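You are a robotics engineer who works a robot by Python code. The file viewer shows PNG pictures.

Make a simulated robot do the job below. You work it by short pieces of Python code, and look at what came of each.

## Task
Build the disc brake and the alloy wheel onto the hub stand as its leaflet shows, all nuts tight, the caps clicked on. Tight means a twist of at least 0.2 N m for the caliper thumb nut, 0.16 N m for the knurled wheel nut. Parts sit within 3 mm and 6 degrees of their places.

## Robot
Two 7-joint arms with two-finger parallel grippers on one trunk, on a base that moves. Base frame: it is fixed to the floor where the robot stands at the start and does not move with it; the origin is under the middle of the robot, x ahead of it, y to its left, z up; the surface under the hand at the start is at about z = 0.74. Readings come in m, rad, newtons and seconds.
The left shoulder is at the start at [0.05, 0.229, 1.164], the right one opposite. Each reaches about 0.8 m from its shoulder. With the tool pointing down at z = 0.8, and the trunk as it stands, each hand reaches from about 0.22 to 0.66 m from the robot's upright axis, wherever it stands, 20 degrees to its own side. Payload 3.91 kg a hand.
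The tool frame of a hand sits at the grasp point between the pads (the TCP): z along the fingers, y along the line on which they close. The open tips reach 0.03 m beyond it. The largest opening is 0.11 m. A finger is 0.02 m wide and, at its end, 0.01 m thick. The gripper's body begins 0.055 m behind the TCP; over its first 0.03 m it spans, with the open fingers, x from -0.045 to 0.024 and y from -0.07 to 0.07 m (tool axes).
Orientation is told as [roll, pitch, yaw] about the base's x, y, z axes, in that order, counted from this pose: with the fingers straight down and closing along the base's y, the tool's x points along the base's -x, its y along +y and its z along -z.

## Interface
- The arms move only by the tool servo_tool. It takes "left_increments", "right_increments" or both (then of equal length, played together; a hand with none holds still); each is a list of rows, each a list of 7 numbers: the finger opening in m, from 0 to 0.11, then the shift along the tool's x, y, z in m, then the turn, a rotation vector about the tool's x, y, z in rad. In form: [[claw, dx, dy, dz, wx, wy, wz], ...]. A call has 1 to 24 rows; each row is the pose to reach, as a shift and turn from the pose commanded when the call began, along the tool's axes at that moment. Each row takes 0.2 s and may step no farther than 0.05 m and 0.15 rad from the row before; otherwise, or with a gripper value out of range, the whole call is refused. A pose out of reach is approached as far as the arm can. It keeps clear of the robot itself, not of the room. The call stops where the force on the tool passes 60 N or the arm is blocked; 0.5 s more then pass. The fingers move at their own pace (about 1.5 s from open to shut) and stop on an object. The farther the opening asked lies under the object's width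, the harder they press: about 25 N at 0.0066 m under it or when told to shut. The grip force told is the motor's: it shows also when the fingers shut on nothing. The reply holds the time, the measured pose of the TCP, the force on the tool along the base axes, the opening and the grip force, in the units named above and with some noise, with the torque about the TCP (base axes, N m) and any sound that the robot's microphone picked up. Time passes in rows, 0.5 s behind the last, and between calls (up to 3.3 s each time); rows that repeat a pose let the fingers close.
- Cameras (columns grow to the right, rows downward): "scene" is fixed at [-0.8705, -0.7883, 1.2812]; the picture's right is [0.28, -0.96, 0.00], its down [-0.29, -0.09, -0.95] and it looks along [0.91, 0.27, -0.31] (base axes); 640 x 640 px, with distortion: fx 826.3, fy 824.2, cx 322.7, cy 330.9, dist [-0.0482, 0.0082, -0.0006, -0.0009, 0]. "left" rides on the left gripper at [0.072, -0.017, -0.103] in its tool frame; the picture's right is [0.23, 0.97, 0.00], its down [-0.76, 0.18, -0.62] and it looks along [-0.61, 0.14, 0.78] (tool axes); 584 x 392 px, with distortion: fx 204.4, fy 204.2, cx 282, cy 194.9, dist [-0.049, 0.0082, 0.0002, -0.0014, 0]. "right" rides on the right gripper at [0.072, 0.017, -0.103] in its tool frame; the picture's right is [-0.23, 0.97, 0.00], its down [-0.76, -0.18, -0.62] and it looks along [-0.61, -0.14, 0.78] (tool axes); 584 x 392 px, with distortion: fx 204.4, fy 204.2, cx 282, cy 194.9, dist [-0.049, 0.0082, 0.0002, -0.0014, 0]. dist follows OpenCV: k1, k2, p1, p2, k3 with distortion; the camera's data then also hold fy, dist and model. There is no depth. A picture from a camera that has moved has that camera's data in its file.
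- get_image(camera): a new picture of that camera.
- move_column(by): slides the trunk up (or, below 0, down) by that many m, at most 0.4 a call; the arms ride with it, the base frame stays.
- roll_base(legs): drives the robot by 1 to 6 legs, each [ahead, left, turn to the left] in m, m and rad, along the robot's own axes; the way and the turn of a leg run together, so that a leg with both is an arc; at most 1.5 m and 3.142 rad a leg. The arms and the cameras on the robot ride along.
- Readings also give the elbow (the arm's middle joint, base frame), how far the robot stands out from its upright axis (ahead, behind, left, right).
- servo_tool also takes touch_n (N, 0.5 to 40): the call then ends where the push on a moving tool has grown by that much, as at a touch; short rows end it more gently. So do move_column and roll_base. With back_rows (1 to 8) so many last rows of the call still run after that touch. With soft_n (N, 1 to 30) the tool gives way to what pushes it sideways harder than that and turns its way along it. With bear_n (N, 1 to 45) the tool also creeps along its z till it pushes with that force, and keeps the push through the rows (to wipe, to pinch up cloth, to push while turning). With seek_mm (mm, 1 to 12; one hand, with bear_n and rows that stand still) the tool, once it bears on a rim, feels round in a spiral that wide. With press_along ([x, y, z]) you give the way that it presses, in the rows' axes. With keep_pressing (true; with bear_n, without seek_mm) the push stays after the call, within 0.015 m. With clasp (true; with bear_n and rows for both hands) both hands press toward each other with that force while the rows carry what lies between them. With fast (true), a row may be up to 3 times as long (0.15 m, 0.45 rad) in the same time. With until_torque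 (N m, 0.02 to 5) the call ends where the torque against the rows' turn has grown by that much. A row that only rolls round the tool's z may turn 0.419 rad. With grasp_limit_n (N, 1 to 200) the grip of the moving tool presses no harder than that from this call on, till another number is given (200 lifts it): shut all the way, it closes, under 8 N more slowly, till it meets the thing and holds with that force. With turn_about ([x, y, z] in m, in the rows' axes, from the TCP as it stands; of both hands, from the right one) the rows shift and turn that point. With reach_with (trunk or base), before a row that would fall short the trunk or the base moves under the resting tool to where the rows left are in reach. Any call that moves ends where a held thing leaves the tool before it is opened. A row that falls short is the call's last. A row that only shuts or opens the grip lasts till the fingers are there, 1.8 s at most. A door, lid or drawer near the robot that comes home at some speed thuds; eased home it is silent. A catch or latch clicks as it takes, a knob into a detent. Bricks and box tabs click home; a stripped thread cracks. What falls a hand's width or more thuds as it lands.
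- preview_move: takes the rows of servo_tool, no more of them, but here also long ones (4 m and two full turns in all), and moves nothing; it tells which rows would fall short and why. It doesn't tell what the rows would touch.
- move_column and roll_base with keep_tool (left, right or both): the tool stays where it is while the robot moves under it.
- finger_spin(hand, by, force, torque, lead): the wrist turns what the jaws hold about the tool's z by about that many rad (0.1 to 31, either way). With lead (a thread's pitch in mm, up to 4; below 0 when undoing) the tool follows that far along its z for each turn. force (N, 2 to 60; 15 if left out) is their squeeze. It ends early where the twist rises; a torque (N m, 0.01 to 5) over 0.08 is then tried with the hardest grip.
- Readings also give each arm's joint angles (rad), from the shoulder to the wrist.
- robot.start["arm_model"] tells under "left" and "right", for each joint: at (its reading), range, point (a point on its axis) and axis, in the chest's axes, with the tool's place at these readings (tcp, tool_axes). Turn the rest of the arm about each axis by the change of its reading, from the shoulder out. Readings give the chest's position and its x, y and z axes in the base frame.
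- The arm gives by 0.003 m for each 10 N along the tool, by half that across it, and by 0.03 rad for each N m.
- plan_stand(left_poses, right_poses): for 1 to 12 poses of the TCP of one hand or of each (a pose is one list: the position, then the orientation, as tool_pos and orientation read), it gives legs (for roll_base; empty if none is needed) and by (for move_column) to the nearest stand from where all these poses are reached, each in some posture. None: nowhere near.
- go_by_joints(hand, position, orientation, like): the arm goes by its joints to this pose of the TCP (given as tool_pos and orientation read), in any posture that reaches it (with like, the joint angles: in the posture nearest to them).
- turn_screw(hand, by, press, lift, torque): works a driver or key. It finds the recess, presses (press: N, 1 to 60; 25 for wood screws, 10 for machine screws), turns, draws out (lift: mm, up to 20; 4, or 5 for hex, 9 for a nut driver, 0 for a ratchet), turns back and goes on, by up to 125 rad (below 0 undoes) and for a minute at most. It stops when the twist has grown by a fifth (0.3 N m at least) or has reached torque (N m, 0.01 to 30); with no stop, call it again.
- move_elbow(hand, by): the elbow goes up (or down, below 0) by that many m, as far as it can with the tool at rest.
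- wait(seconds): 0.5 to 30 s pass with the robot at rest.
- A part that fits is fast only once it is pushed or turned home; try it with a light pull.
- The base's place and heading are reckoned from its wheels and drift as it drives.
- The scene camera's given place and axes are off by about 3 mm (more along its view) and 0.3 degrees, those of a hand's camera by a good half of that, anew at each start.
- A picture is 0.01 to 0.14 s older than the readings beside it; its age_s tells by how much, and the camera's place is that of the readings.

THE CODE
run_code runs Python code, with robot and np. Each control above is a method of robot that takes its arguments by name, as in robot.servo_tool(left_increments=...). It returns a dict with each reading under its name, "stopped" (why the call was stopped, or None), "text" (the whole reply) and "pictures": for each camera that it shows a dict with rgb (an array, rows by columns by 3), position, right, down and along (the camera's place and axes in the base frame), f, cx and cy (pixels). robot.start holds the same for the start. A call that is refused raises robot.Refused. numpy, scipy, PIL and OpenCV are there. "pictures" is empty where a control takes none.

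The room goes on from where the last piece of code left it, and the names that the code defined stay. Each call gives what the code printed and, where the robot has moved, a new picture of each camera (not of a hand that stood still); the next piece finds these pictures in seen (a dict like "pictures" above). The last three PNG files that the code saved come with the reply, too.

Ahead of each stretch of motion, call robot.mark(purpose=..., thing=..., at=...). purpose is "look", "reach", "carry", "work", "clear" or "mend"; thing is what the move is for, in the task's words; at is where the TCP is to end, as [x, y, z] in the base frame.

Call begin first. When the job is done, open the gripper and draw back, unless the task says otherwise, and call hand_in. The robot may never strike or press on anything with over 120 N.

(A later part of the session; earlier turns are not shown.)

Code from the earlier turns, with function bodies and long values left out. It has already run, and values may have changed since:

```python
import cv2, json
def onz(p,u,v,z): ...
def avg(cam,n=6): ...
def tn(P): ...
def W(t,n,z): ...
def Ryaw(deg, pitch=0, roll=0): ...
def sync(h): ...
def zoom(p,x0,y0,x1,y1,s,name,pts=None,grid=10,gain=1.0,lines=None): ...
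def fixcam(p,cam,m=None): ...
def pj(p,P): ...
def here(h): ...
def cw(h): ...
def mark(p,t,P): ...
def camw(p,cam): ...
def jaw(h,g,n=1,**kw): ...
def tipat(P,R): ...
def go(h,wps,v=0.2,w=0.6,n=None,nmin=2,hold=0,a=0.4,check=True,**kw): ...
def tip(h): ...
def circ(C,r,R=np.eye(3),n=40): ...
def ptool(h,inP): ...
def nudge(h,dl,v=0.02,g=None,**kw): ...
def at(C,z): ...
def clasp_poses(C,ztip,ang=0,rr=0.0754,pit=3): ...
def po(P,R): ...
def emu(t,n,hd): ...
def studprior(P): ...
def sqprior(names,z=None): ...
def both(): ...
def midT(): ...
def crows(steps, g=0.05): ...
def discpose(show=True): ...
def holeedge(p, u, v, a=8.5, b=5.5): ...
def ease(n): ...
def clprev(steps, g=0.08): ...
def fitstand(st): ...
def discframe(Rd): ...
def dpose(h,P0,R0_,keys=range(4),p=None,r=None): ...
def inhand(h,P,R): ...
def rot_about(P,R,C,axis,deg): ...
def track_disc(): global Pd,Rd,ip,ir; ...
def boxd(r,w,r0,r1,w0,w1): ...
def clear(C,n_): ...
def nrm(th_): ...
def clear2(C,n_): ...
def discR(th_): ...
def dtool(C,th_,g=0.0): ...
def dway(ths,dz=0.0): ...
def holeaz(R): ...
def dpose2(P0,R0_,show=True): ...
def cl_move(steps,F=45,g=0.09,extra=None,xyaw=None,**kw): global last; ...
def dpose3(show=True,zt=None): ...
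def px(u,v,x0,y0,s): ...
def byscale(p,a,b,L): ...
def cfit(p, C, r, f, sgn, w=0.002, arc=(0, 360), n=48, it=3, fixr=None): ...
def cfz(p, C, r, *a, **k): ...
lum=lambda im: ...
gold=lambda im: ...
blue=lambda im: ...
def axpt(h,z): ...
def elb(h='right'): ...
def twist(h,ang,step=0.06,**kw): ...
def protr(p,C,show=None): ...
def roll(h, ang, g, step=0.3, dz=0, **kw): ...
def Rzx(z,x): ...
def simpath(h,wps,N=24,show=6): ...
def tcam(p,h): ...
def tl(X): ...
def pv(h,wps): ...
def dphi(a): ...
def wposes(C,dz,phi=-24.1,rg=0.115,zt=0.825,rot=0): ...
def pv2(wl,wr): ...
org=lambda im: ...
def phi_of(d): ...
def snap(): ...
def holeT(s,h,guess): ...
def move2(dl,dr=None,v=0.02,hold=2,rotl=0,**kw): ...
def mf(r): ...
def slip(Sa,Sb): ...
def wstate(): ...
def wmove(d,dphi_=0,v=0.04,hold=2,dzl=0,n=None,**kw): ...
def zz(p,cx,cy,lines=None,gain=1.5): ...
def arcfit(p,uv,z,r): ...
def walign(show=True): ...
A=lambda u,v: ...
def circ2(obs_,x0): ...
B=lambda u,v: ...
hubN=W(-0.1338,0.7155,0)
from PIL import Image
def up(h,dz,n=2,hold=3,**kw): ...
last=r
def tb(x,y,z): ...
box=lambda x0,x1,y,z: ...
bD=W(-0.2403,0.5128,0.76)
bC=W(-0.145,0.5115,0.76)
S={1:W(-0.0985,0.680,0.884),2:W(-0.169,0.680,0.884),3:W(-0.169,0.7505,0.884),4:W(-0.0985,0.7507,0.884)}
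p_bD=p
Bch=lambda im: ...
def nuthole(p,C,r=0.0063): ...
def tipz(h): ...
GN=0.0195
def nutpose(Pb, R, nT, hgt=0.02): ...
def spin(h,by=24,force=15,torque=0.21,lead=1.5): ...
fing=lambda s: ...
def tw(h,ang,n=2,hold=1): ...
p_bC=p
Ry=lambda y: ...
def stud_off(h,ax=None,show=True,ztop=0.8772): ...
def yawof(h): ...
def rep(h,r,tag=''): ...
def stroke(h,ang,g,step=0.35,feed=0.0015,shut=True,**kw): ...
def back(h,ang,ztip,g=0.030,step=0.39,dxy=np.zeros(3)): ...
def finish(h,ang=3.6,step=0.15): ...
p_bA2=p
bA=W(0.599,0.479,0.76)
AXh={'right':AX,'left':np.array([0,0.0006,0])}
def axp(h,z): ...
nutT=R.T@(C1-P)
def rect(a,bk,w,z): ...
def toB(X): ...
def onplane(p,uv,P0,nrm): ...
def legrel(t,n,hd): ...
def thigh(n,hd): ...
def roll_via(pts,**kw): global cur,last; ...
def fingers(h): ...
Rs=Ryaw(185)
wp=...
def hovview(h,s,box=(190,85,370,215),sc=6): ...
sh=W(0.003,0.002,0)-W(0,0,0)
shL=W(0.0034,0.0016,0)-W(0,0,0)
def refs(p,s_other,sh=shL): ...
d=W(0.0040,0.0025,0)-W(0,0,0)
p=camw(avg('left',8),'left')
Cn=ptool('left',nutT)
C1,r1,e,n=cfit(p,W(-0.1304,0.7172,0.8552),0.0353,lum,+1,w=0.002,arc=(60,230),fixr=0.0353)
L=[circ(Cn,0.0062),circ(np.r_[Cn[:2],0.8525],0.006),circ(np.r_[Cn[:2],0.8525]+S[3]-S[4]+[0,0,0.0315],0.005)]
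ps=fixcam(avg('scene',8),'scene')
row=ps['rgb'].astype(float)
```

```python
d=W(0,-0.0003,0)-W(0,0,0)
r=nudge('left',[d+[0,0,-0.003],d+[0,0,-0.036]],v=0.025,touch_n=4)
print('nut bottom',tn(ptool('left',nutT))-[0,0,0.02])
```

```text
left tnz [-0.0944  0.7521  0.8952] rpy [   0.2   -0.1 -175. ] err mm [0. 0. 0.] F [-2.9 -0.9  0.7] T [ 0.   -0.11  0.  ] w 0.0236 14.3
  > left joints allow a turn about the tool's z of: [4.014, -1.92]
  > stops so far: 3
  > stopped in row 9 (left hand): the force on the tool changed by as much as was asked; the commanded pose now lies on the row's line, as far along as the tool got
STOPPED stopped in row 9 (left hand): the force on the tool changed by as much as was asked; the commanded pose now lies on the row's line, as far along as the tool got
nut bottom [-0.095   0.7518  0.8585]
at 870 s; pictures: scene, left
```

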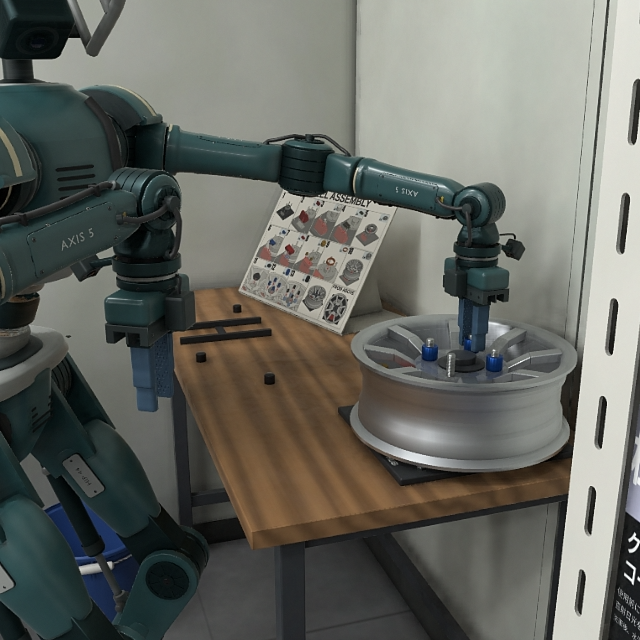

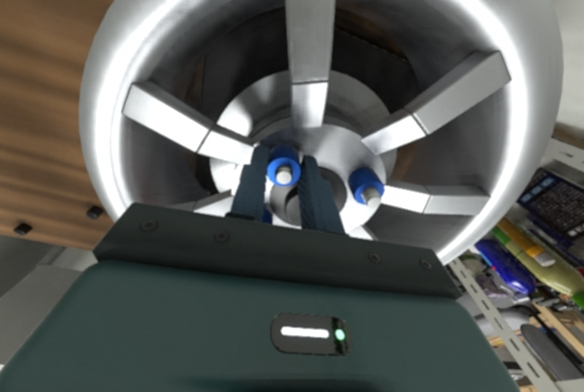

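```python
mark('work','knurled wheel nut',here('left')[0]-[0,0,0.003])
z0=tipz('left');print(z0)
r=stroke('left',3.6,GN,feed=0,bear_n=3,shut=False)
r=back('left',4.4,0.8662)
p,A_,C_=stud_off('left',ax=AXh['left'],ztop=0.8768)
```

```text
0.8656580768080122
stroke yaw -21.2 tn [-0.0948  0.7512] tips 0.8652 Tz -0.02 F [-3.6, -1.8, 1.5] w 0.0236 13.9 elb z 1.119 ["left joints allow a turn about the tool's z of: [0.349, -5.585]"]
back yaw -129.0 tn [-0.0939  0.7534] tips 0.8654 Tz 0.0 F [-0.2, 0.2, 0.0] w 0.0296 0.0 elb z 1.117 ["left joints allow a turn about the tool's z of: [4.712, -1.222]"]
axis [-0.0943  0.7539  0.884 ] nut [-0.0967  0.7532  0.8768] 0.389 42 tips 0.8654
at 878 s; pictures: scene, left, a.png
```

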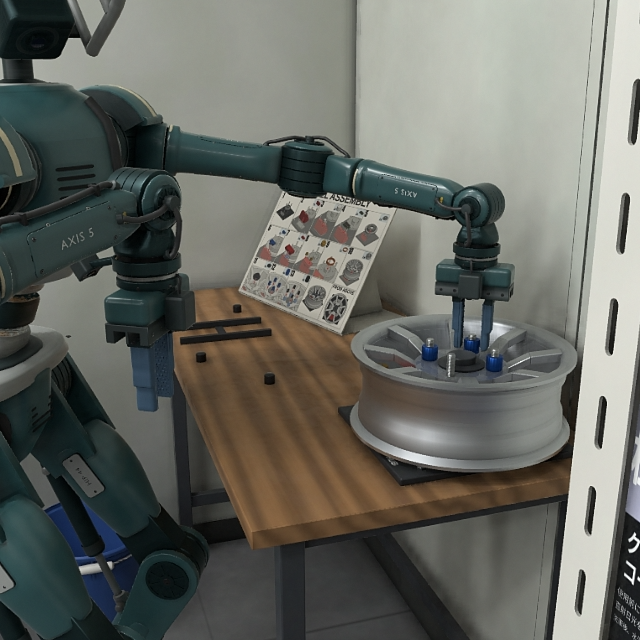

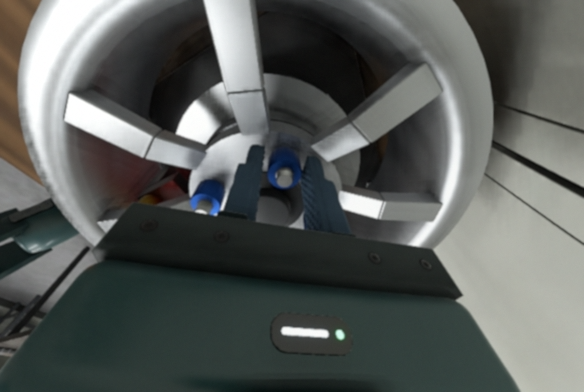

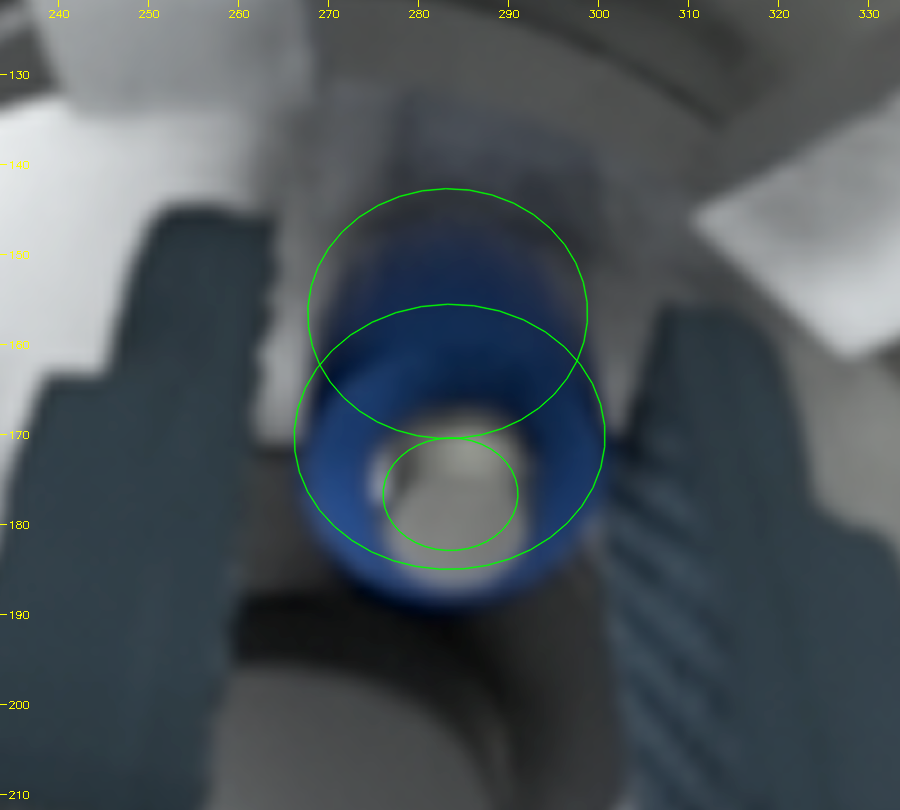

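```python
d=onz(p,284.3,181,0.884)-A_;d[2]=0;print(tn(d+W(0,0,0))-tn(W(0,0,0)))
nudge('left',[d*0.8],v=0.02,g=0.030,quiet=True)
r=stroke('left',4.3,GN,until_torque=0.13)
if not r['stopped']:
    r=back('left',4.3,0.8656)
    p,A_,C_=stud_off('left',ax=AXh['left'],ztop=0.8756)
```

```text
[-0.0034 -0.001   0.    ]
stroke yaw -15.5 tn [-0.0964  0.7518] tips 0.8645 Tz 0.01 F [2.3, 0.9, 0.5] w 0.0241 14.4 elb z 1.121 ["left joints allow a turn about the tool's z of: [0.524, -5.411]"]
back yaw -129.2 tn [-0.0936  0.7515] tips 0.8663 Tz -0.01 F [-0.3, 0.0, 0.5] w 0.0299 0.0 elb z 1.118 ["left joints allow a turn about the tool's z of: [4.712, -1.222]"]
axis [-0.094   0.7521  0.884 ] nut [-0.0948  0.7519  0.8756] 0.404 44 tips 0.8663
at 887 s; pictures: scene, a.png
```

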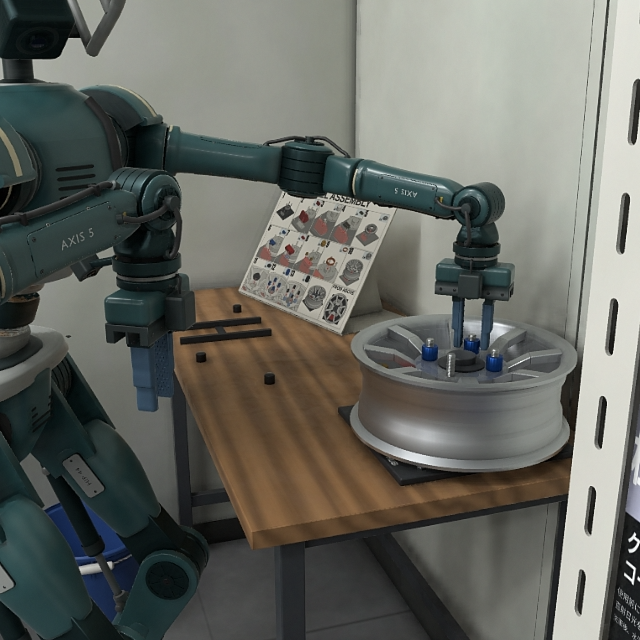

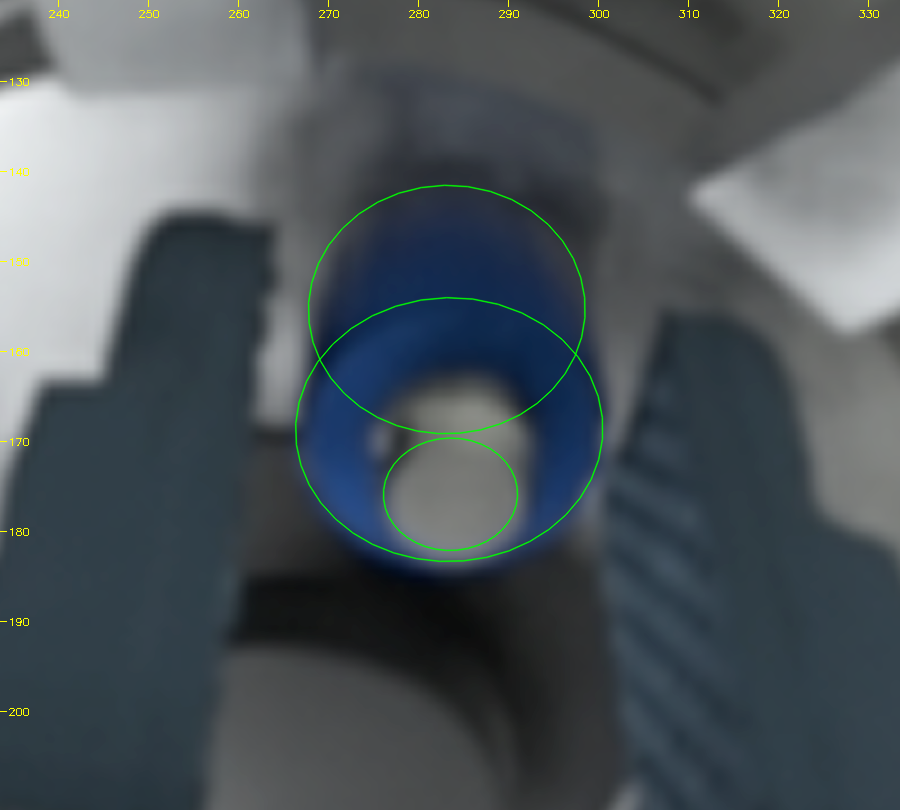

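```python
seated=False
for k in range(2):
    r=stroke('left',4.3,GN,until_torque=0.13)
    if r['stopped'] or r['left_torque'][2]>0.1: seated=True;break
    r=back('left',4.3,0.8648)
p,A_,C_=stud_off('left',ax=AXh['left'],ztop=0.8732)
if not seated and np.linalg.norm((A_-C_)[:2])<0.002: r=finish('left')
```

```text
stroke yaw -15.4 tn [-0.0939  0.7509] tips 0.8651 Tz 0.03 F [-0.2, 0.3, 0.6] w 0.0243 14.5 elb z 1.123 ["left joints allow a turn about the tool's z of: [0.524, -5.411]"]
back yaw -129.0 tn [-0.096   0.7525] tips 0.8639 Tz -0.02 F [0.4, -0.1, 0.1] w 0.0299 0.1 elb z 1.117 ["left joints allow a turn about the tool's z of: [4.712, -1.222]"]
stroke yaw -15.8 tn [-0.0954  0.7518] tips 0.8635 Tz 0.04 F [-1.2, -3.3, -0.2] w 0.024 14.5 elb z 1.12 ["left joints allow a turn about the tool's z of: [0.524, -5.411]"]
back yaw -129.3 tn [-0.0962  0.7523] tips 0.8656 Tz -0.01 F [-0.4, 0.2, 0.0] w 0.0301 0.0 elb z 1.117 ["left joints allow a turn about the tool's z of: [4.712, -1.222]"]
axis [-0.0966  0.7527  0.884 ] nut [-0.0958  0.7524  0.8732] 0.783 46 tips 0.8656
stroke yaw 108.9 tn [-0.0956  0.7524] tips 0.8638 Tz -0.24 F [0.2, -1.9, 0.7] w 0.0237 25.1 elb z 1.117 ["left joints allow a turn about the tool's z of: [2.618, -3.316]", 'stopped in row 16 (left hand): the torque grew by the amount asked; the commanded pose is now the measured one']
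yaw 103.14 Tz 0.26 F [0.7, -0.5, 0.3] w 0.0237 []
at 908 s; pictures: scene, left, a.png
```

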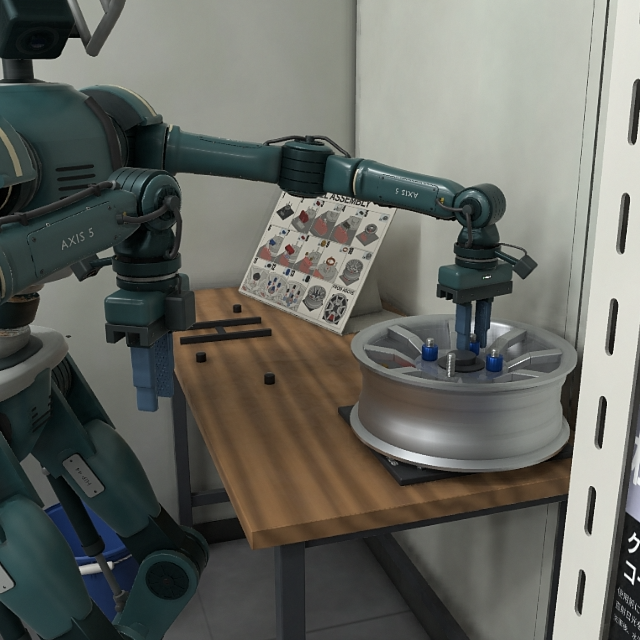

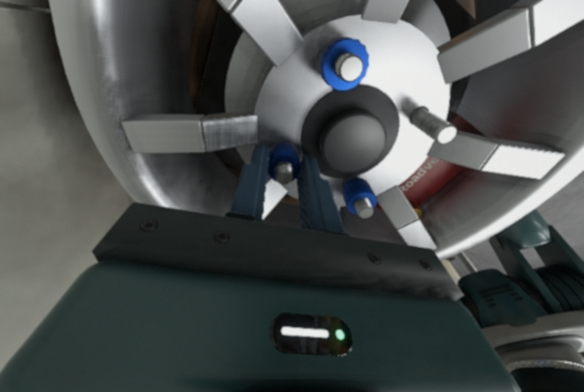

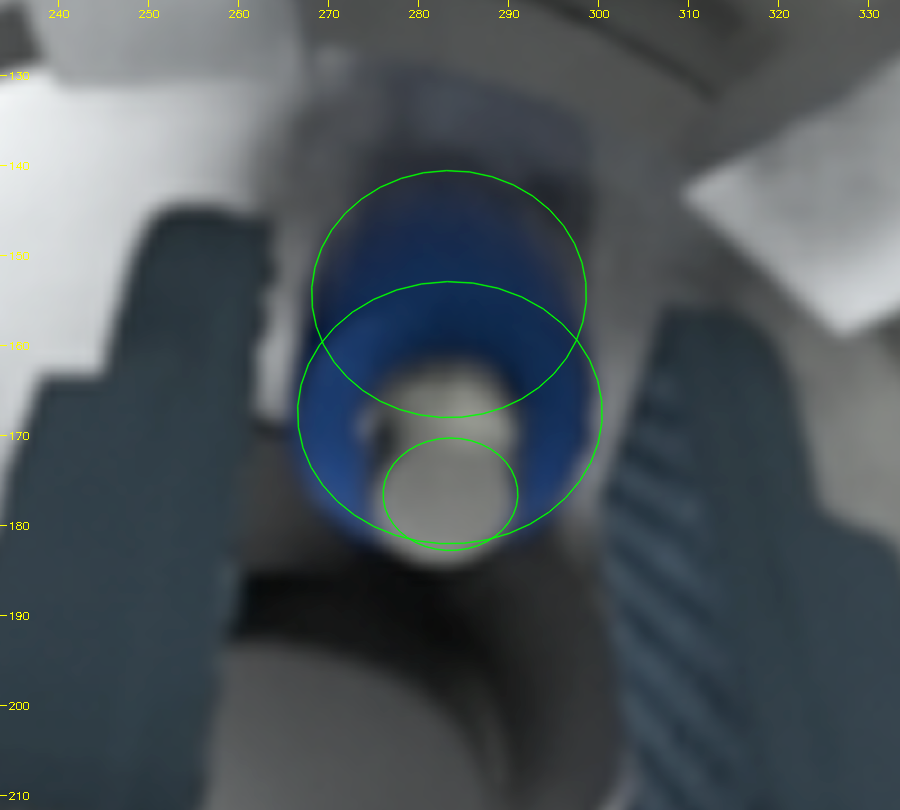

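```python
def release_up(h,thing,g=0.030,dz=0.05):
    P,R=here(h);mark('clear',thing,P+[0,0,dz])
    jaw(h,g,1,quiet=True);sync(h);P,R=cw(h);return (P+[0,0,dz],R,g)
RB=Ryaw(85);bB=W(0.604,0.397,0.76)
w0=release_up('left','knurled wheel nut')
go('left',[w0],v=0.12,a=0,check=False,quiet=True)
mark('reach','knurled wheel nut',tipat(bB-[0,0,0.0125],RB))
r=go('left',[(tipat(W(0.08,0.63,0.93),Ryaw(98)),Ryaw(98),0.036),(tipat(W(0.50,0.44,0.88),RB),RB,0.036),(tipat(bB+[0,0,0.06],RB),RB,0.036),(tipat(bB+[0,0,0.022],RB),RB,0.036)],v=0.22,w=0.7)
p=camw(avg('left',8),'left');p_bB=p
C1,r1,e,n=nuthole(p,bB);C1,r1,e,n=nuthole(p,C1);print(tn(C1),r1,e,n,'axis',tn(axp('left',0.76)),tipz('left'))
uv=pj(p,C1[None])[0]
zoom(p,uv[0]-50,uv[1]-45,uv[0]+50,uv[1]+45,9,'a.png',lines=[circ(C1,0.012),circ(C1,0.0062),circ(C1-[0,0,0.02],0.012)],gain=1.4);
```

```text
left tnz [0.605  0.3987 0.8112] rpy [ 0.2 -0.2 84.6] err mm [ 1.   1.7 -0.3] F [-1.3 -0.5  0.7] T [-0.02 -0.02 -0.03] w 0.0365 0.1
  > left joints allow a turn about the tool's z of: [0.873, -6.283]
  > stops so far: 3
[0.6046 0.3973 0.76  ] 0.006041070205300707 0.055796677727779596 48 axis [0.6052 0.398  0.76  ] 0.7816768042787752
at 914 s; pictures: scene, left, a.png
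```

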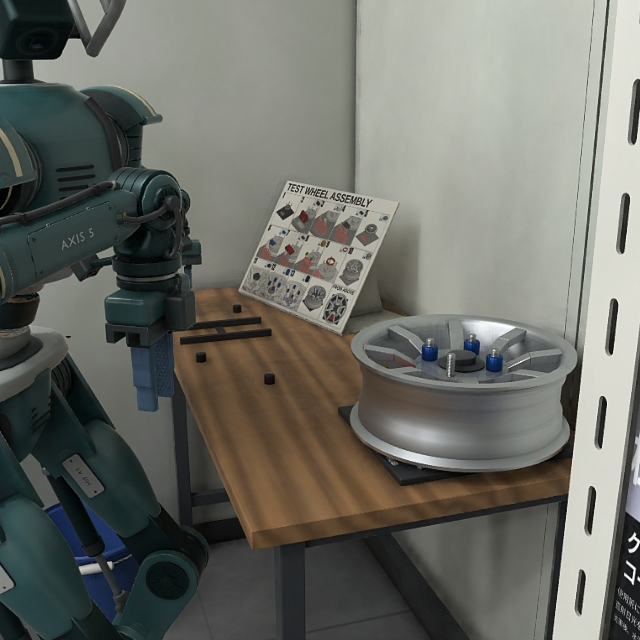

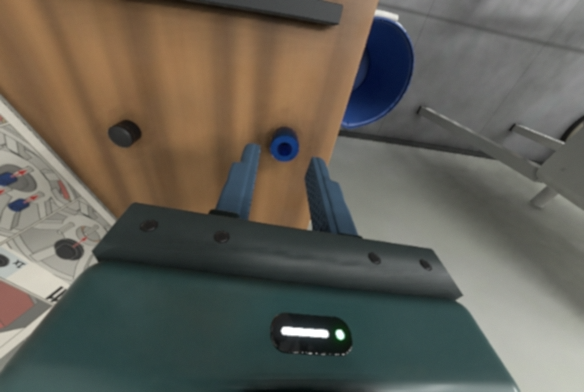

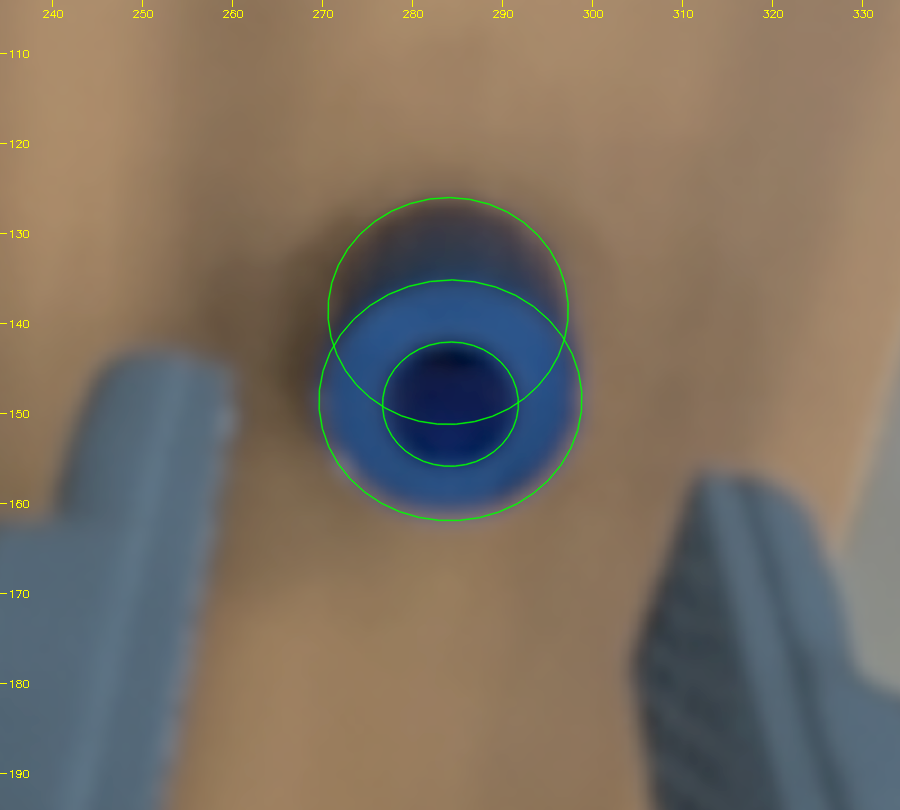

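```python
d=C1-axp('left',0.76);d[2]=0.7475-tipz('left')
r=nudge('left',[np.array([d[0],d[1],d[2]*0.5]),d],v=0.07,quiet=True)
p=camw(avg('left',6),'left');C1,r1,e,n=nuthole(p,C1);P,R=here('left');nT=R.T@(C1-P);print('in tool',np.round(nT,4),r1)
off=nT-AXh['left'];off[2]=0
if np.linalg.norm(off)>0.0012: nudge('left',[R@off*0.85],v=0.02,g=0.030,quiet=True)
r=jaw('left',GN,2)
p=camw(avg('left',8),'left');C1,r1,e,n=nuthole(p,C1);P,R=here('left');nutT=R.T@(C1-P);print('in tool',np.round(nutT,4),r1,e)
# the black cap seen on the way in
uv=(124.5,133.5);print('cap3',tn(onz(p_bB,*uv,0.748)))
zoom(p_bB,95,105,155,160,12,'a.png',gain=2.0);
```

```text
in tool [-0.0002  0.0004  0.0185] 0.006243051163127955
left tnz [0.6053 0.3957 0.7787] rpy [ 0.  -0.3 84.7] err mm [ 1.9 -0.7  1.3] F [ 0.7 -0.5  1.2] T [ 0.   -0.04  0.02] w 0.0242 14.8
  > left_mean force: [-0.12, 0.02, -0.28]
  > right_mean force: [-0.24, 0.16, 0.17]
  > left joints allow a turn about the tool's z of: [0.873, -6.283]
  > stops so far: 3
in tool [-0.0007  0.0007  0.0187] 0.006244790298911069 0.10633946684666072
cap3 [0.6134 0.534  0.748 ]
at 916 s; pictures: scene, left, a.png
```

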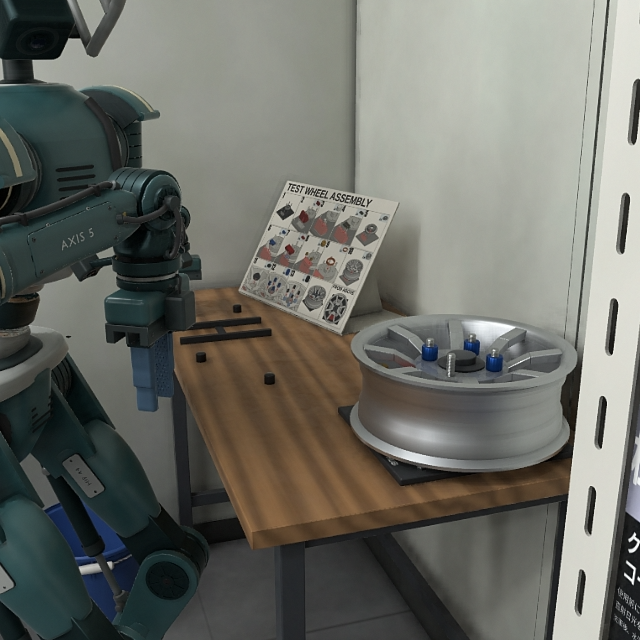

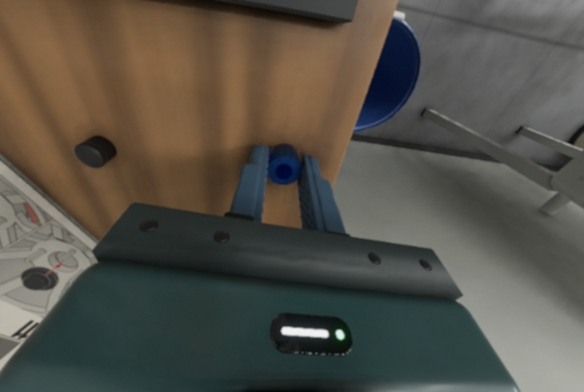

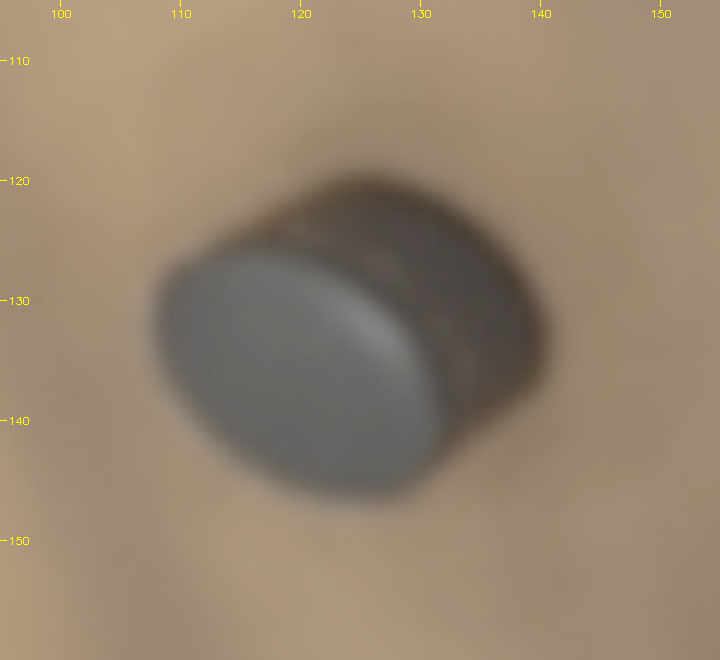

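```python
Rs=Ryaw(225);S2=S[2]+shL
P,R=cw('left')
wp=[(P+[0,0,0.06],R,GN),(tipat(W(0.48,0.45,0.89),Ryaw(105)),Ryaw(105),GN),(nutpose(W(0.08,0.60,0.93),Ryaw(185),nutT),Ryaw(185),GN),(nutpose(S2+[0,0,0.034],Rs,nutT),Rs,GN),(nutpose(S2+[0,0,0.008],Rs,nutT),Rs,GN)]
mark('carry','knurled wheel nut',nutpose(S2-[0,0,0.027],Rs,nutT))
r=go('left',wp,v=0.12,w=0.75)
p=camw(avg('left',8),'left');Cn=ptool('left',nutT);C1,r1,e,n=nuthole(p,Cn);print('nut',tn(Cn),tn(C1),r1,refs(p,3),refs(p,1))
C1,r1,e,n=cfit(p,W(-0.1304,0.7172,0.8552),0.0353,lum,+1,w=0.003,fixr=0.0353);print('cap',tn(C1),e,n)
L=[circ(Cn,0.0062),circ(np.r_[Cn[:2],0.8525],0.006)]+[circ(np.r_[Cn[:2],0.884]+S[k]-S[2],0.005) for k in (1,3,4)]+[circ(np.r_[Cn[:2],0.8552]+hubN-np.r_[S[2][:2],0],0.0353)]
zoom(p,190,40,380,200,6,'a.png',lines=L,gain=0.9)
ps=fixcam(avg('scene',8),'scene');uv=pj(ps,S[2][None])[0]
zoom(ps,uv[0]-25,uv[1]-30,uv[0]+25,uv[1]+25,13,'b.png',lines=[circ(Cn-shL,0.012),circ(Cn-shL-[0,0,0.02],0.012)]+[circ(S[k],0.005) for k in S],gain=1.4);
```

```text
left tnz [0.5793 0.4099 0.8543] rpy [ 0.3  0.  89.6] err mm [0. 0. 0.] F [-0.3  0.2  0. ] T [ 0.06  0.   -0.02] w 0.0224 0.2
  > left joints allow a turn about the tool's z of: [1.047, -6.283]
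  > stops so far: 3
  > stopped in row 6 (left hand): the held thing left the tool; the commanded pose is now the measured one
STOPPED stopped in row 6 (left hand): the held thing left the tool; the commanded pose is now the measured one
nut [0.58   0.4091 0.8357] [0.5798 0.4132 0.8357] 0.004567543989454789 [] []
Traceback (most recent call last):
  File "code258", line 7, in <module>
    C1,r1,e,n=cfit(p,W(-0.1304,0.7172,0.8552),0.0353,lum,+1,w=0.003,fixr=0.0353);print('cap',tn(C1),e,n)
              ~~~~^^^^^^^^^^^^^^^^^^^^^^^^^^^^^^^^^^^^^^^^^^^^^^^^^^^^^^^^^^^^^^
  File "code120", line 16, in cfit
    s=least_squares(fr,[C[0],C[1],r],loss='soft_l1',f_scale=0.15);C[:2]=s.x[:2];r=fixr or s.x[2]
  File "code120", line 15, in <lambda>
    fr=lambda x:(np.linalg.norm(pts[:,:2]-x[:2],axis=1)-(fixr or x[2]))*1000
                                ~~~^^^^^^
IndexError: too many indices for array: array is 1-dimensional, but 2 were indexed
at 918 s; pictures: scene, left
```

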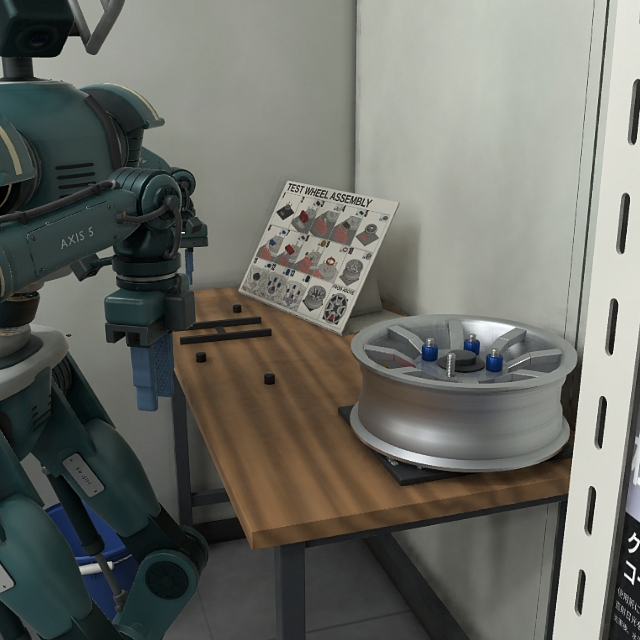

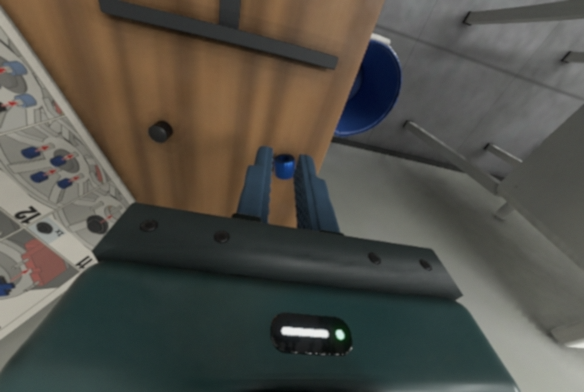

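```python
p=camw(avg('left',10),'left');p_drop=p
print(last['text'][-400:])
Cg=onz(p,284.5,166,0.752);print(tn(Cg))
zoom(p,255,135,315,195,14,'a.png',gain=1.5)
zoom(p,255,135,315,195,14,'b.png',gain=1.5,lines=[circ(Cg+[0,0,0.008],0.012),circ(Cg-[0,0,0.012],0.012)]);
```

```text
z of: [1.047, -6.283]
trunk travel left (down, up): [-0.383, 0.12]
robot x, y, heading: [0.08, -0.065, -1.445]
stands out: [0.337, 0.295, 0.68, 0.578]
chest position: [0.0784, -0.068, 1.1631]
chest axes: [[0.1258, -0.9921, 0.0004], [0.9921, 0.1258, -0.0006], [0.0005, 0.0005, 1.0]]
stops so far: 3
stopped in row 6 (left hand): the held thing left the tool; the commanded pose is now the measured one
[0.6235 0.3967 0.752 ]
at 918 s; pictures: a.png, b.png
```

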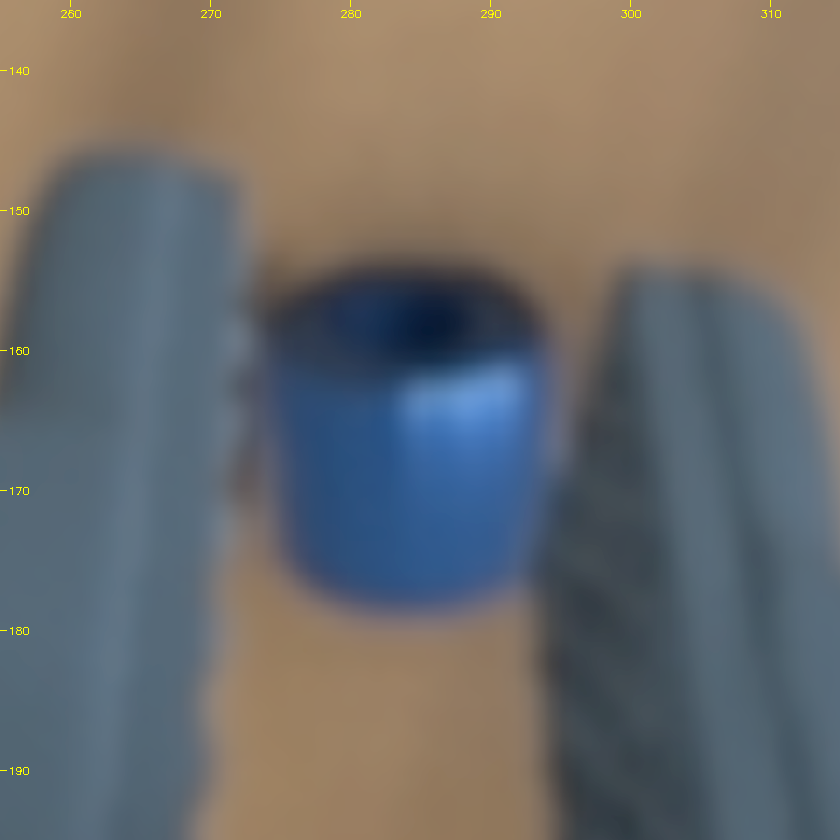

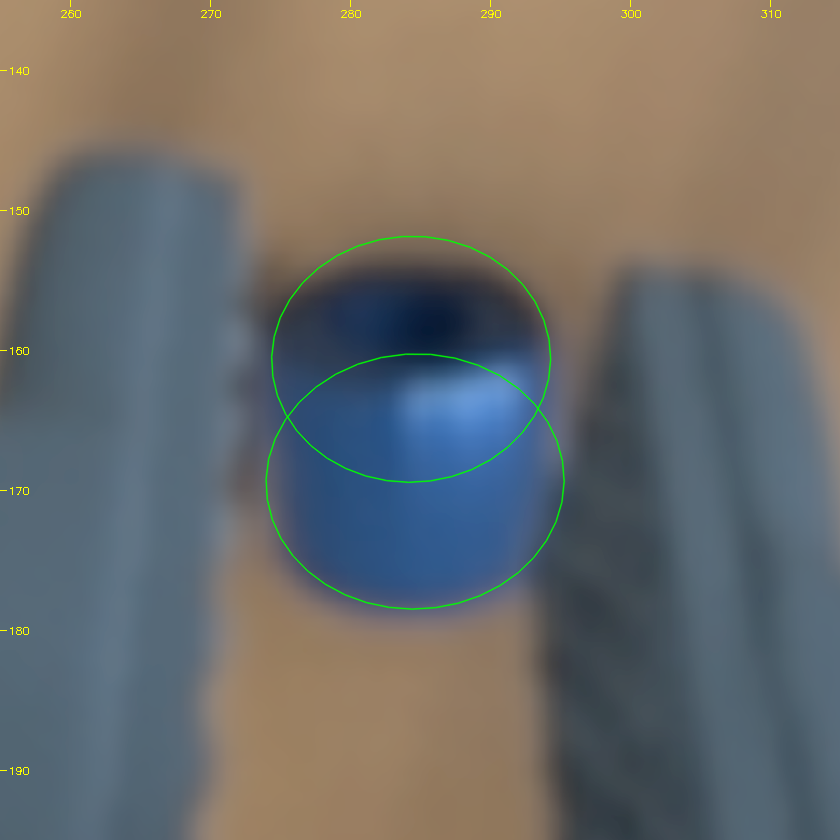

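```python
def big(p,x0,y0,x1,y1,s,gain=1.6):
    im=np.asarray(p['rgb'])[y0:y1,x0:x1].astype(np.float32)/255
    im=cv2.resize(im,None,fx=s,fy=s,interpolation=cv2.INTER_LANCZOS4)
    return (255*np.clip(im,0,1)**(1/gain)).astype(np.uint8)
ps=fixcam(avg('scene',30),'scene');p_drop=camw(avg('left',30),'left')
row1=np.hstack([big(p_bD,358,140,404,186,9),big(p_bD,259,118,305,164,9),big(p_bC,260,122,306,168,9)])
row2=np.hstack([big(p_bA2,341,76,387,122,9),big(p_drop,261,143,307,189,9),big(ps,471,337,517,383,9)])
Image.fromarray(np.vstack([row1,row2])).save('a.png')
print(robot.get_image(camera='left')['text'][:300])
cands=[k for k in globals() if k.startswith('p_')]
for k in cands:
    q=globals()[k]
    if isinstance(q,dict) and 'rgb' in q:
        for nm,C in (('bC',bC),('bD',bD),('bA',bA),('bB',W(0.603,0.4,0.75))):
            v=C-q['position'];dist=np.linalg.norm(v)
            if v@q['along']>0.3*dist:
                uv=pj(q,C[None])[0]
                if 10<uv[0]<574 and 10<uv[1]<382 and dist<0.36: print(k,nm,np.round(uv),round(dist,3),'elev',round(np.degrees(np.arcsin(-v[2]/dist))))
```

```text
taken
p_pad bC [200. 166.] 0.221 elev 53
p_pad bD [122. 184.] 0.279 elev 39
p_pad2 bC [175. 201.] 0.174 elev 43
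p_pad2 bD [ 75. 218.] 0.241 elev 29
p_pad3 bC [175. 201.] 0.174 elev 43
p_pad3 bD [ 75. 218.] 0.241 elev 29
p_pad4 bD [120.  21.] 0.251 elev 58
p_pad5 bD [98. 16.] 0.228 elev 55
p_pad6 bD [139.  19.] 0.275 elev 61
p_red bC [292. 236.] 0.218 elev 40
p_red bD [210. 251.] 0.252 elev 34
p_red2 bC [294. 255.] 0.206 elev 35
p_red2 bD [206. 269.] 0.241 elev 29
p_red3 bD [145.  43.] 0.268 elev 61
p_cal bD [122.  43.] 0.237 elev 57
p_cal2 bD [148.  40.] 0.273 elev 62
p_g2 bC [340. 135.] 0.165 elev 63
p_g2 bD [223. 162.] 0.175 elev 57
p_g2b bD [191.  42.] 0.255 elev 70
p_n0 bD [183.  43.] 0.234 elev 69
p_g1b bC [206.  38.] 0.249 elev 73
p_g1b bD [122.  68.] 0.29 elev 55
p_b4 bC [148. 250.] 0.233 elev 30
p_b4 bD [ 72. 262.] 0.307 elev 22
p_wL bC [428. 103.] 0.355 elev 54
p_bA bA [278. 147.] 0.184 elev 65
p_bA bB [363.  99.] 0.193 elev 66
p_bD bC [384. 171.] 0.207 elev 49
p_bD bD [283. 147.] 0.174 elev 65
p_bC bC [282. 151.] 0.174 elev 54
p_bC bD [177. 170.] 0.204 elev 43
p_bA2 bA [279. 146.] 0.184 elev 65
p_bA2 bB [364.  98.] 0.193 elev 66
p_bB bA [181. 130.] 0.182 elev 58
p_bB bB [281. 142.] 0.18 elev 66
p_drop bA [210. 134.] 0.224 elev 62
p_drop bB [286. 149.] 0.231 elev 64
at 918 s; pictures: a.png
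```

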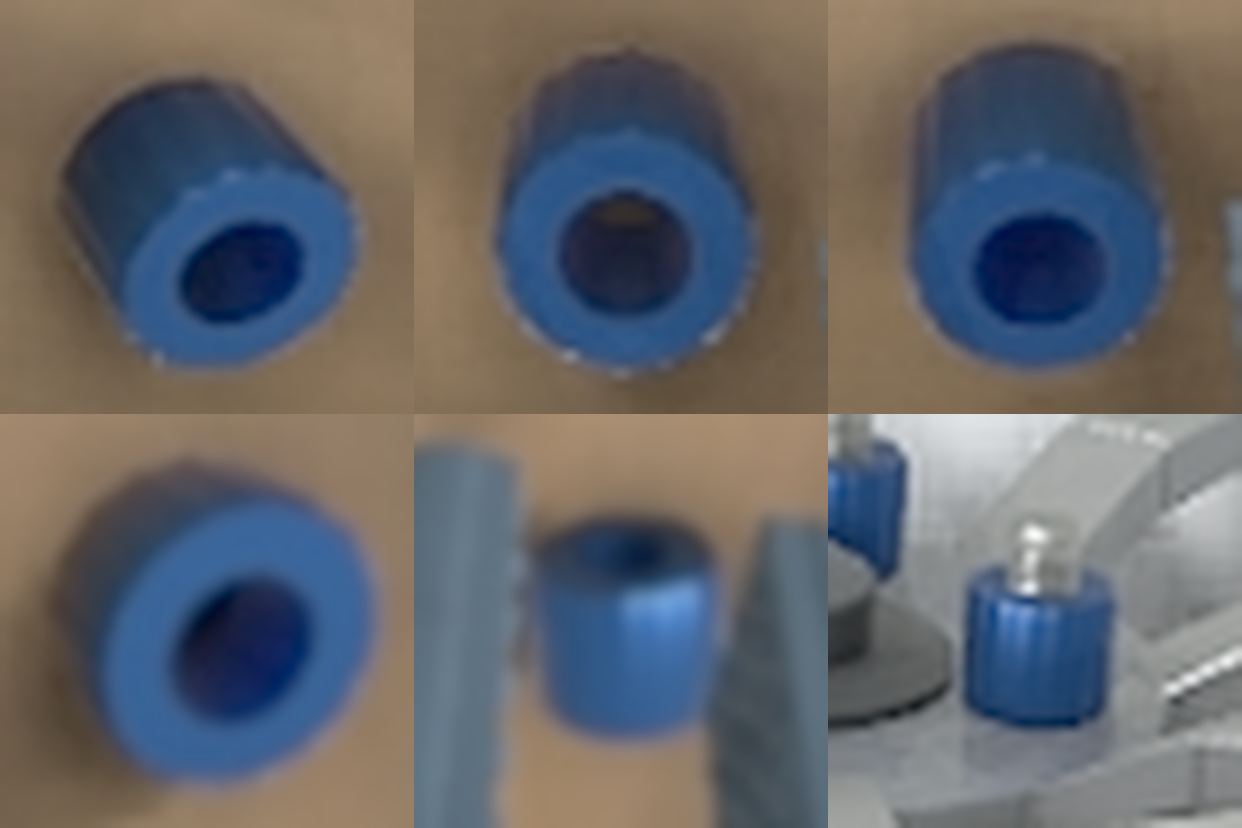

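```python
def crop(q,C,hw=20,s=10,gain=1.7):
    uv=np.round(pj(q,(C-[0,0,0.01])[None])[0]).astype(int);return big(q,uv[0]-hw,uv[1]-hw,uv[0]+hw,uv[1]+hw,s,gain)
ims=[]
for k,C in (('p_b4',bC),('p_b4',bD),('p_pad2',bD),('p_pad2',bC),('p_pad',bD),('p_red2',bD)):
    try: ims.append(crop(globals()[k],C))
    except Exception as e: print(k,e);ims.append(np.zeros((400,400,3),np.uint8))
Image.fromarray(np.vstack([np.hstack(ims[:3]),np.hstack(ims[3:])])).save('a.png')
Image.fromarray(np.hstack([big(ps,412,335,446,369,14,1.5),big(ps,477,345,511,379,14,1.5)])).save('b.png')
Image.fromarray(big(p_drop,0,130,130,300,6,1.3)[::-1,::-1]).save('c.png')
```

```text
at 918 s; pictures: a.png, b.png, c.png
```

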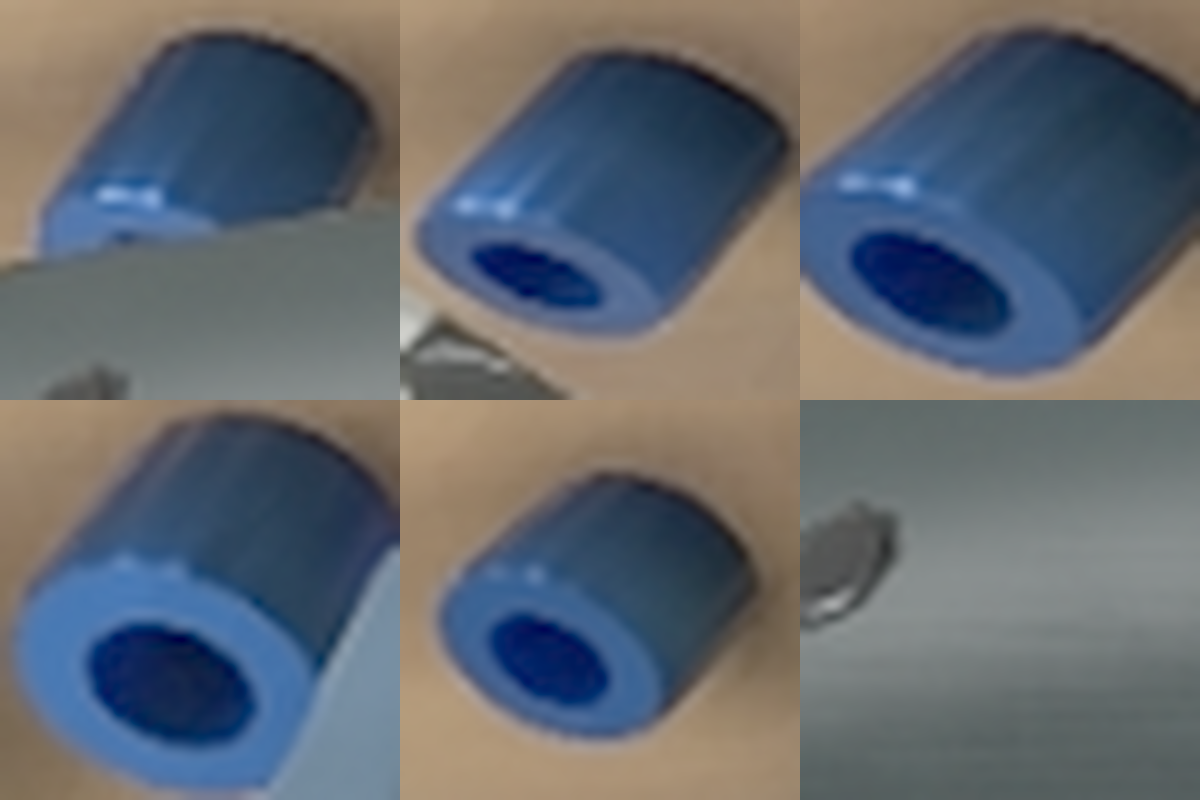

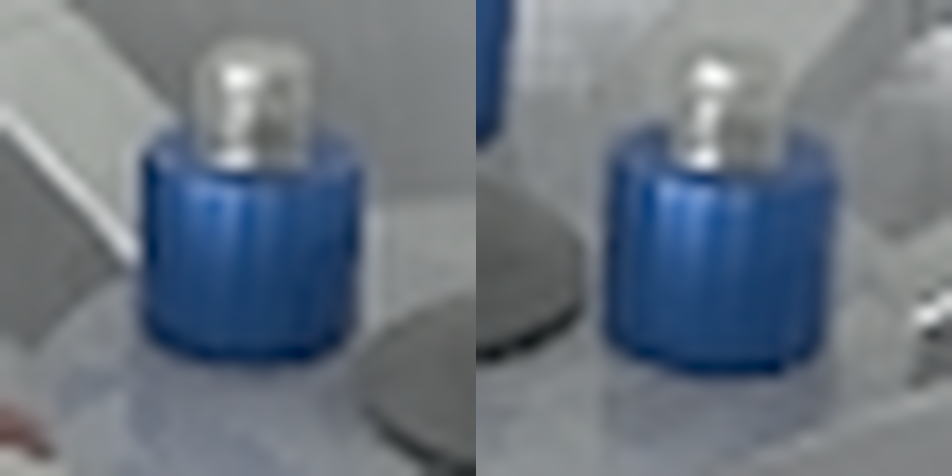

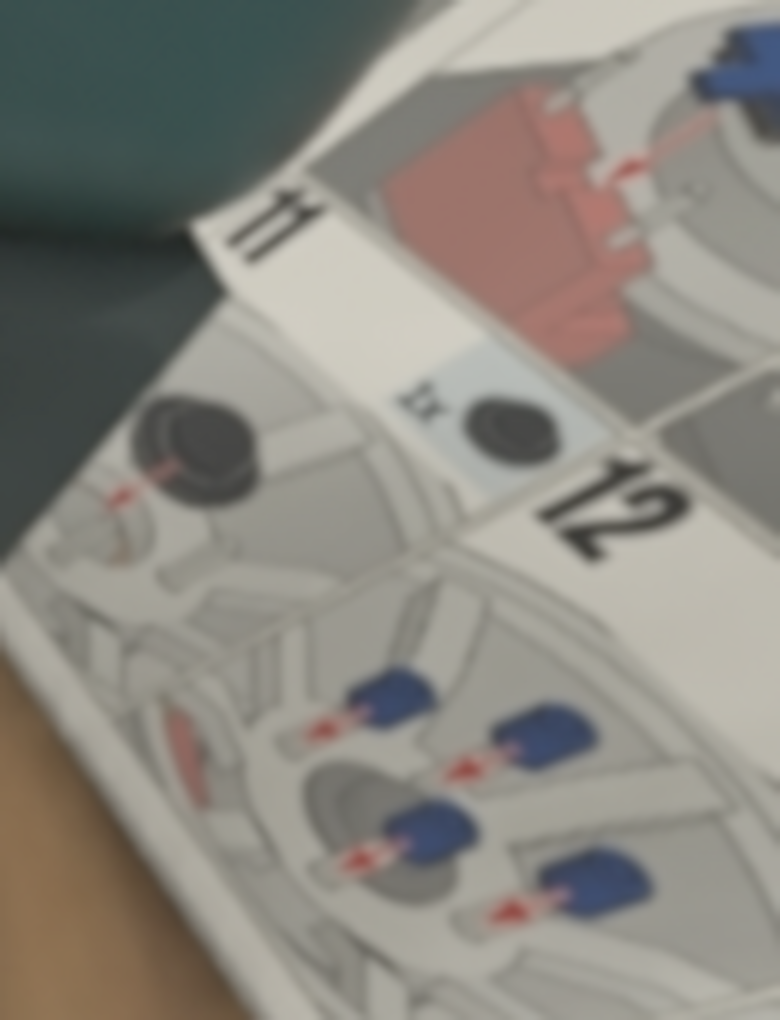

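```python
rng=np.random.default_rng(0);N=40000
Rn,Hn,k2=0.0115,0.0095,79e-6
h=rng.uniform(-0.001,0.010,N);ve=rng.uniform(0,0.9,N);vd=rng.uniform(0,0.6,N)
x=rng.normal(0.586,0.005,N);z=rng.normal(0.078,0.005,N);th=np.radians(rng.normal(5,20,N))  # th>0: top toward +t
vx=-0.095+ve;vz=0.055-vd;om=ve*h/k2+vd*rng.normal(0,0.002,N)/k2
e=rng.uniform(0,0.3,N);mu=rng.uniform(0.4,1.0,N);dt=4e-4
for it in range(2200):
    vz-=9.81*dt
    c,s=np.cos(th),np.sin(th)
    for a_,b_ in ((Rn,Hn),(-Rn,Hn),(Rn,-Hn),(-Rn,-Hn)):
        rx=a_*c+b_*s;rz=-a_*s+b_*c
        vn=vz-om*rx;m=(z+rz<0)&(vn<0)
        if m.any():
            ee=np.where(vn<-0.15,e,0);jn=np.where(m,-(1+ee)*vn/(1+rx**2/k2),0)
            vz+=jn;om-=jn*rx/k2
            vt=vx+om*rz;jt=np.clip(-vt/(1+rz**2/k2),-mu*jn,mu*jn);vx+=jt;om+=jt*rz/k2
            z=np.where(m,z-0.2*(z+rz),z)
    x+=vx*dt;z+=vz*dt;th+=om*dt
q=np.round(th/(np.pi/2)).astype(int)%4;sel=abs(x-0.6235)<0.005
print('far end is top',np.sum(sel&(q==1)),'near end is top',np.sum(sel&(q==3)),'upright',np.sum(sel&(q==0)),np.sum(sel&(q==2)))
Cg=W(0.6235,0.3967,0.752)
def at_(C,R,zt=0.024): return (C-R[:,2]*zt,R,0.036)
for al in (20,25,30,35):
    print('far',al,pv('left',[at_(Cg+[0,0,0.07],Ryaw(180,0)),at_(Cg+[0,0,0.06],Ryaw(270,al)),at_(Cg,Ryaw(270,al)),at_(Cg+[0,0,0.04],Ryaw(270,-15)),at_(Cg+W(0.02,0.02,0)-W(0,0,0),Ryaw(270,al-90)),at_(Cg+W(0.02,0.02,0)-W(0,0,0),Ryaw(270,0))]))
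for be,y in ((35,180),(35,225),(35,270),(45,180)):
    print('near',be,y,pv('left',[at_(Cg+[0,0,0.05],Ryaw(90,be)),at_(Cg,Ryaw(90,be)),at_(Cg+[0,0,0.05],Ryaw((90+y)/2,-10)),at_(Cg+W(0.0,0.02,0)-W(0,0,0),Ryaw(y,be-90)),at_(Cg+W(0.0,0.02,0)-W(0,0,0),Ryaw(y,0))]))
```

```text
far end is top 531 near end is top 423 upright 946 1500
far 20 left hand would fall short: row 2, 3, 4, 5, 6 (row 2: joint 2, 7 at its end (1 is at the shoulder); short by 0.008 m and 2.321 rad; another posture of the arm reaches the
far 25 left hand would fall short: row 2, 3, 4, 5, 6 (row 2: joint 2, 7 at its end (1 is at the shoulder); short by 0.009 m and 2.391 rad; another posture of the arm reaches the
far 30 left hand would fall short: row 2, 3, 4, 5, 6 (row 2: joint 2, 7 at its end (1 is at the shoulder); short by 0.01 m and 2.461 rad; another posture of the arm reaches the 
far 35 left hand would fall short: row 2, 3, 4, 5, 6 (row 2: joint 2, 7 at its end (1 is at the shoulder); short by 0.011 m and 2.531 rad; another posture of the arm reaches the
near 35 180 ok
near 35 225 left hand would fall short: row 4 (row 4: joint 2, 3 at its end (1 is at the shoulder); short by 0.009 m and 0.157 rad; another posture of the arm reaches the last pose; 
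near 35 270 ok
near 45 180 ok
at 918 s; pictures: scene
```

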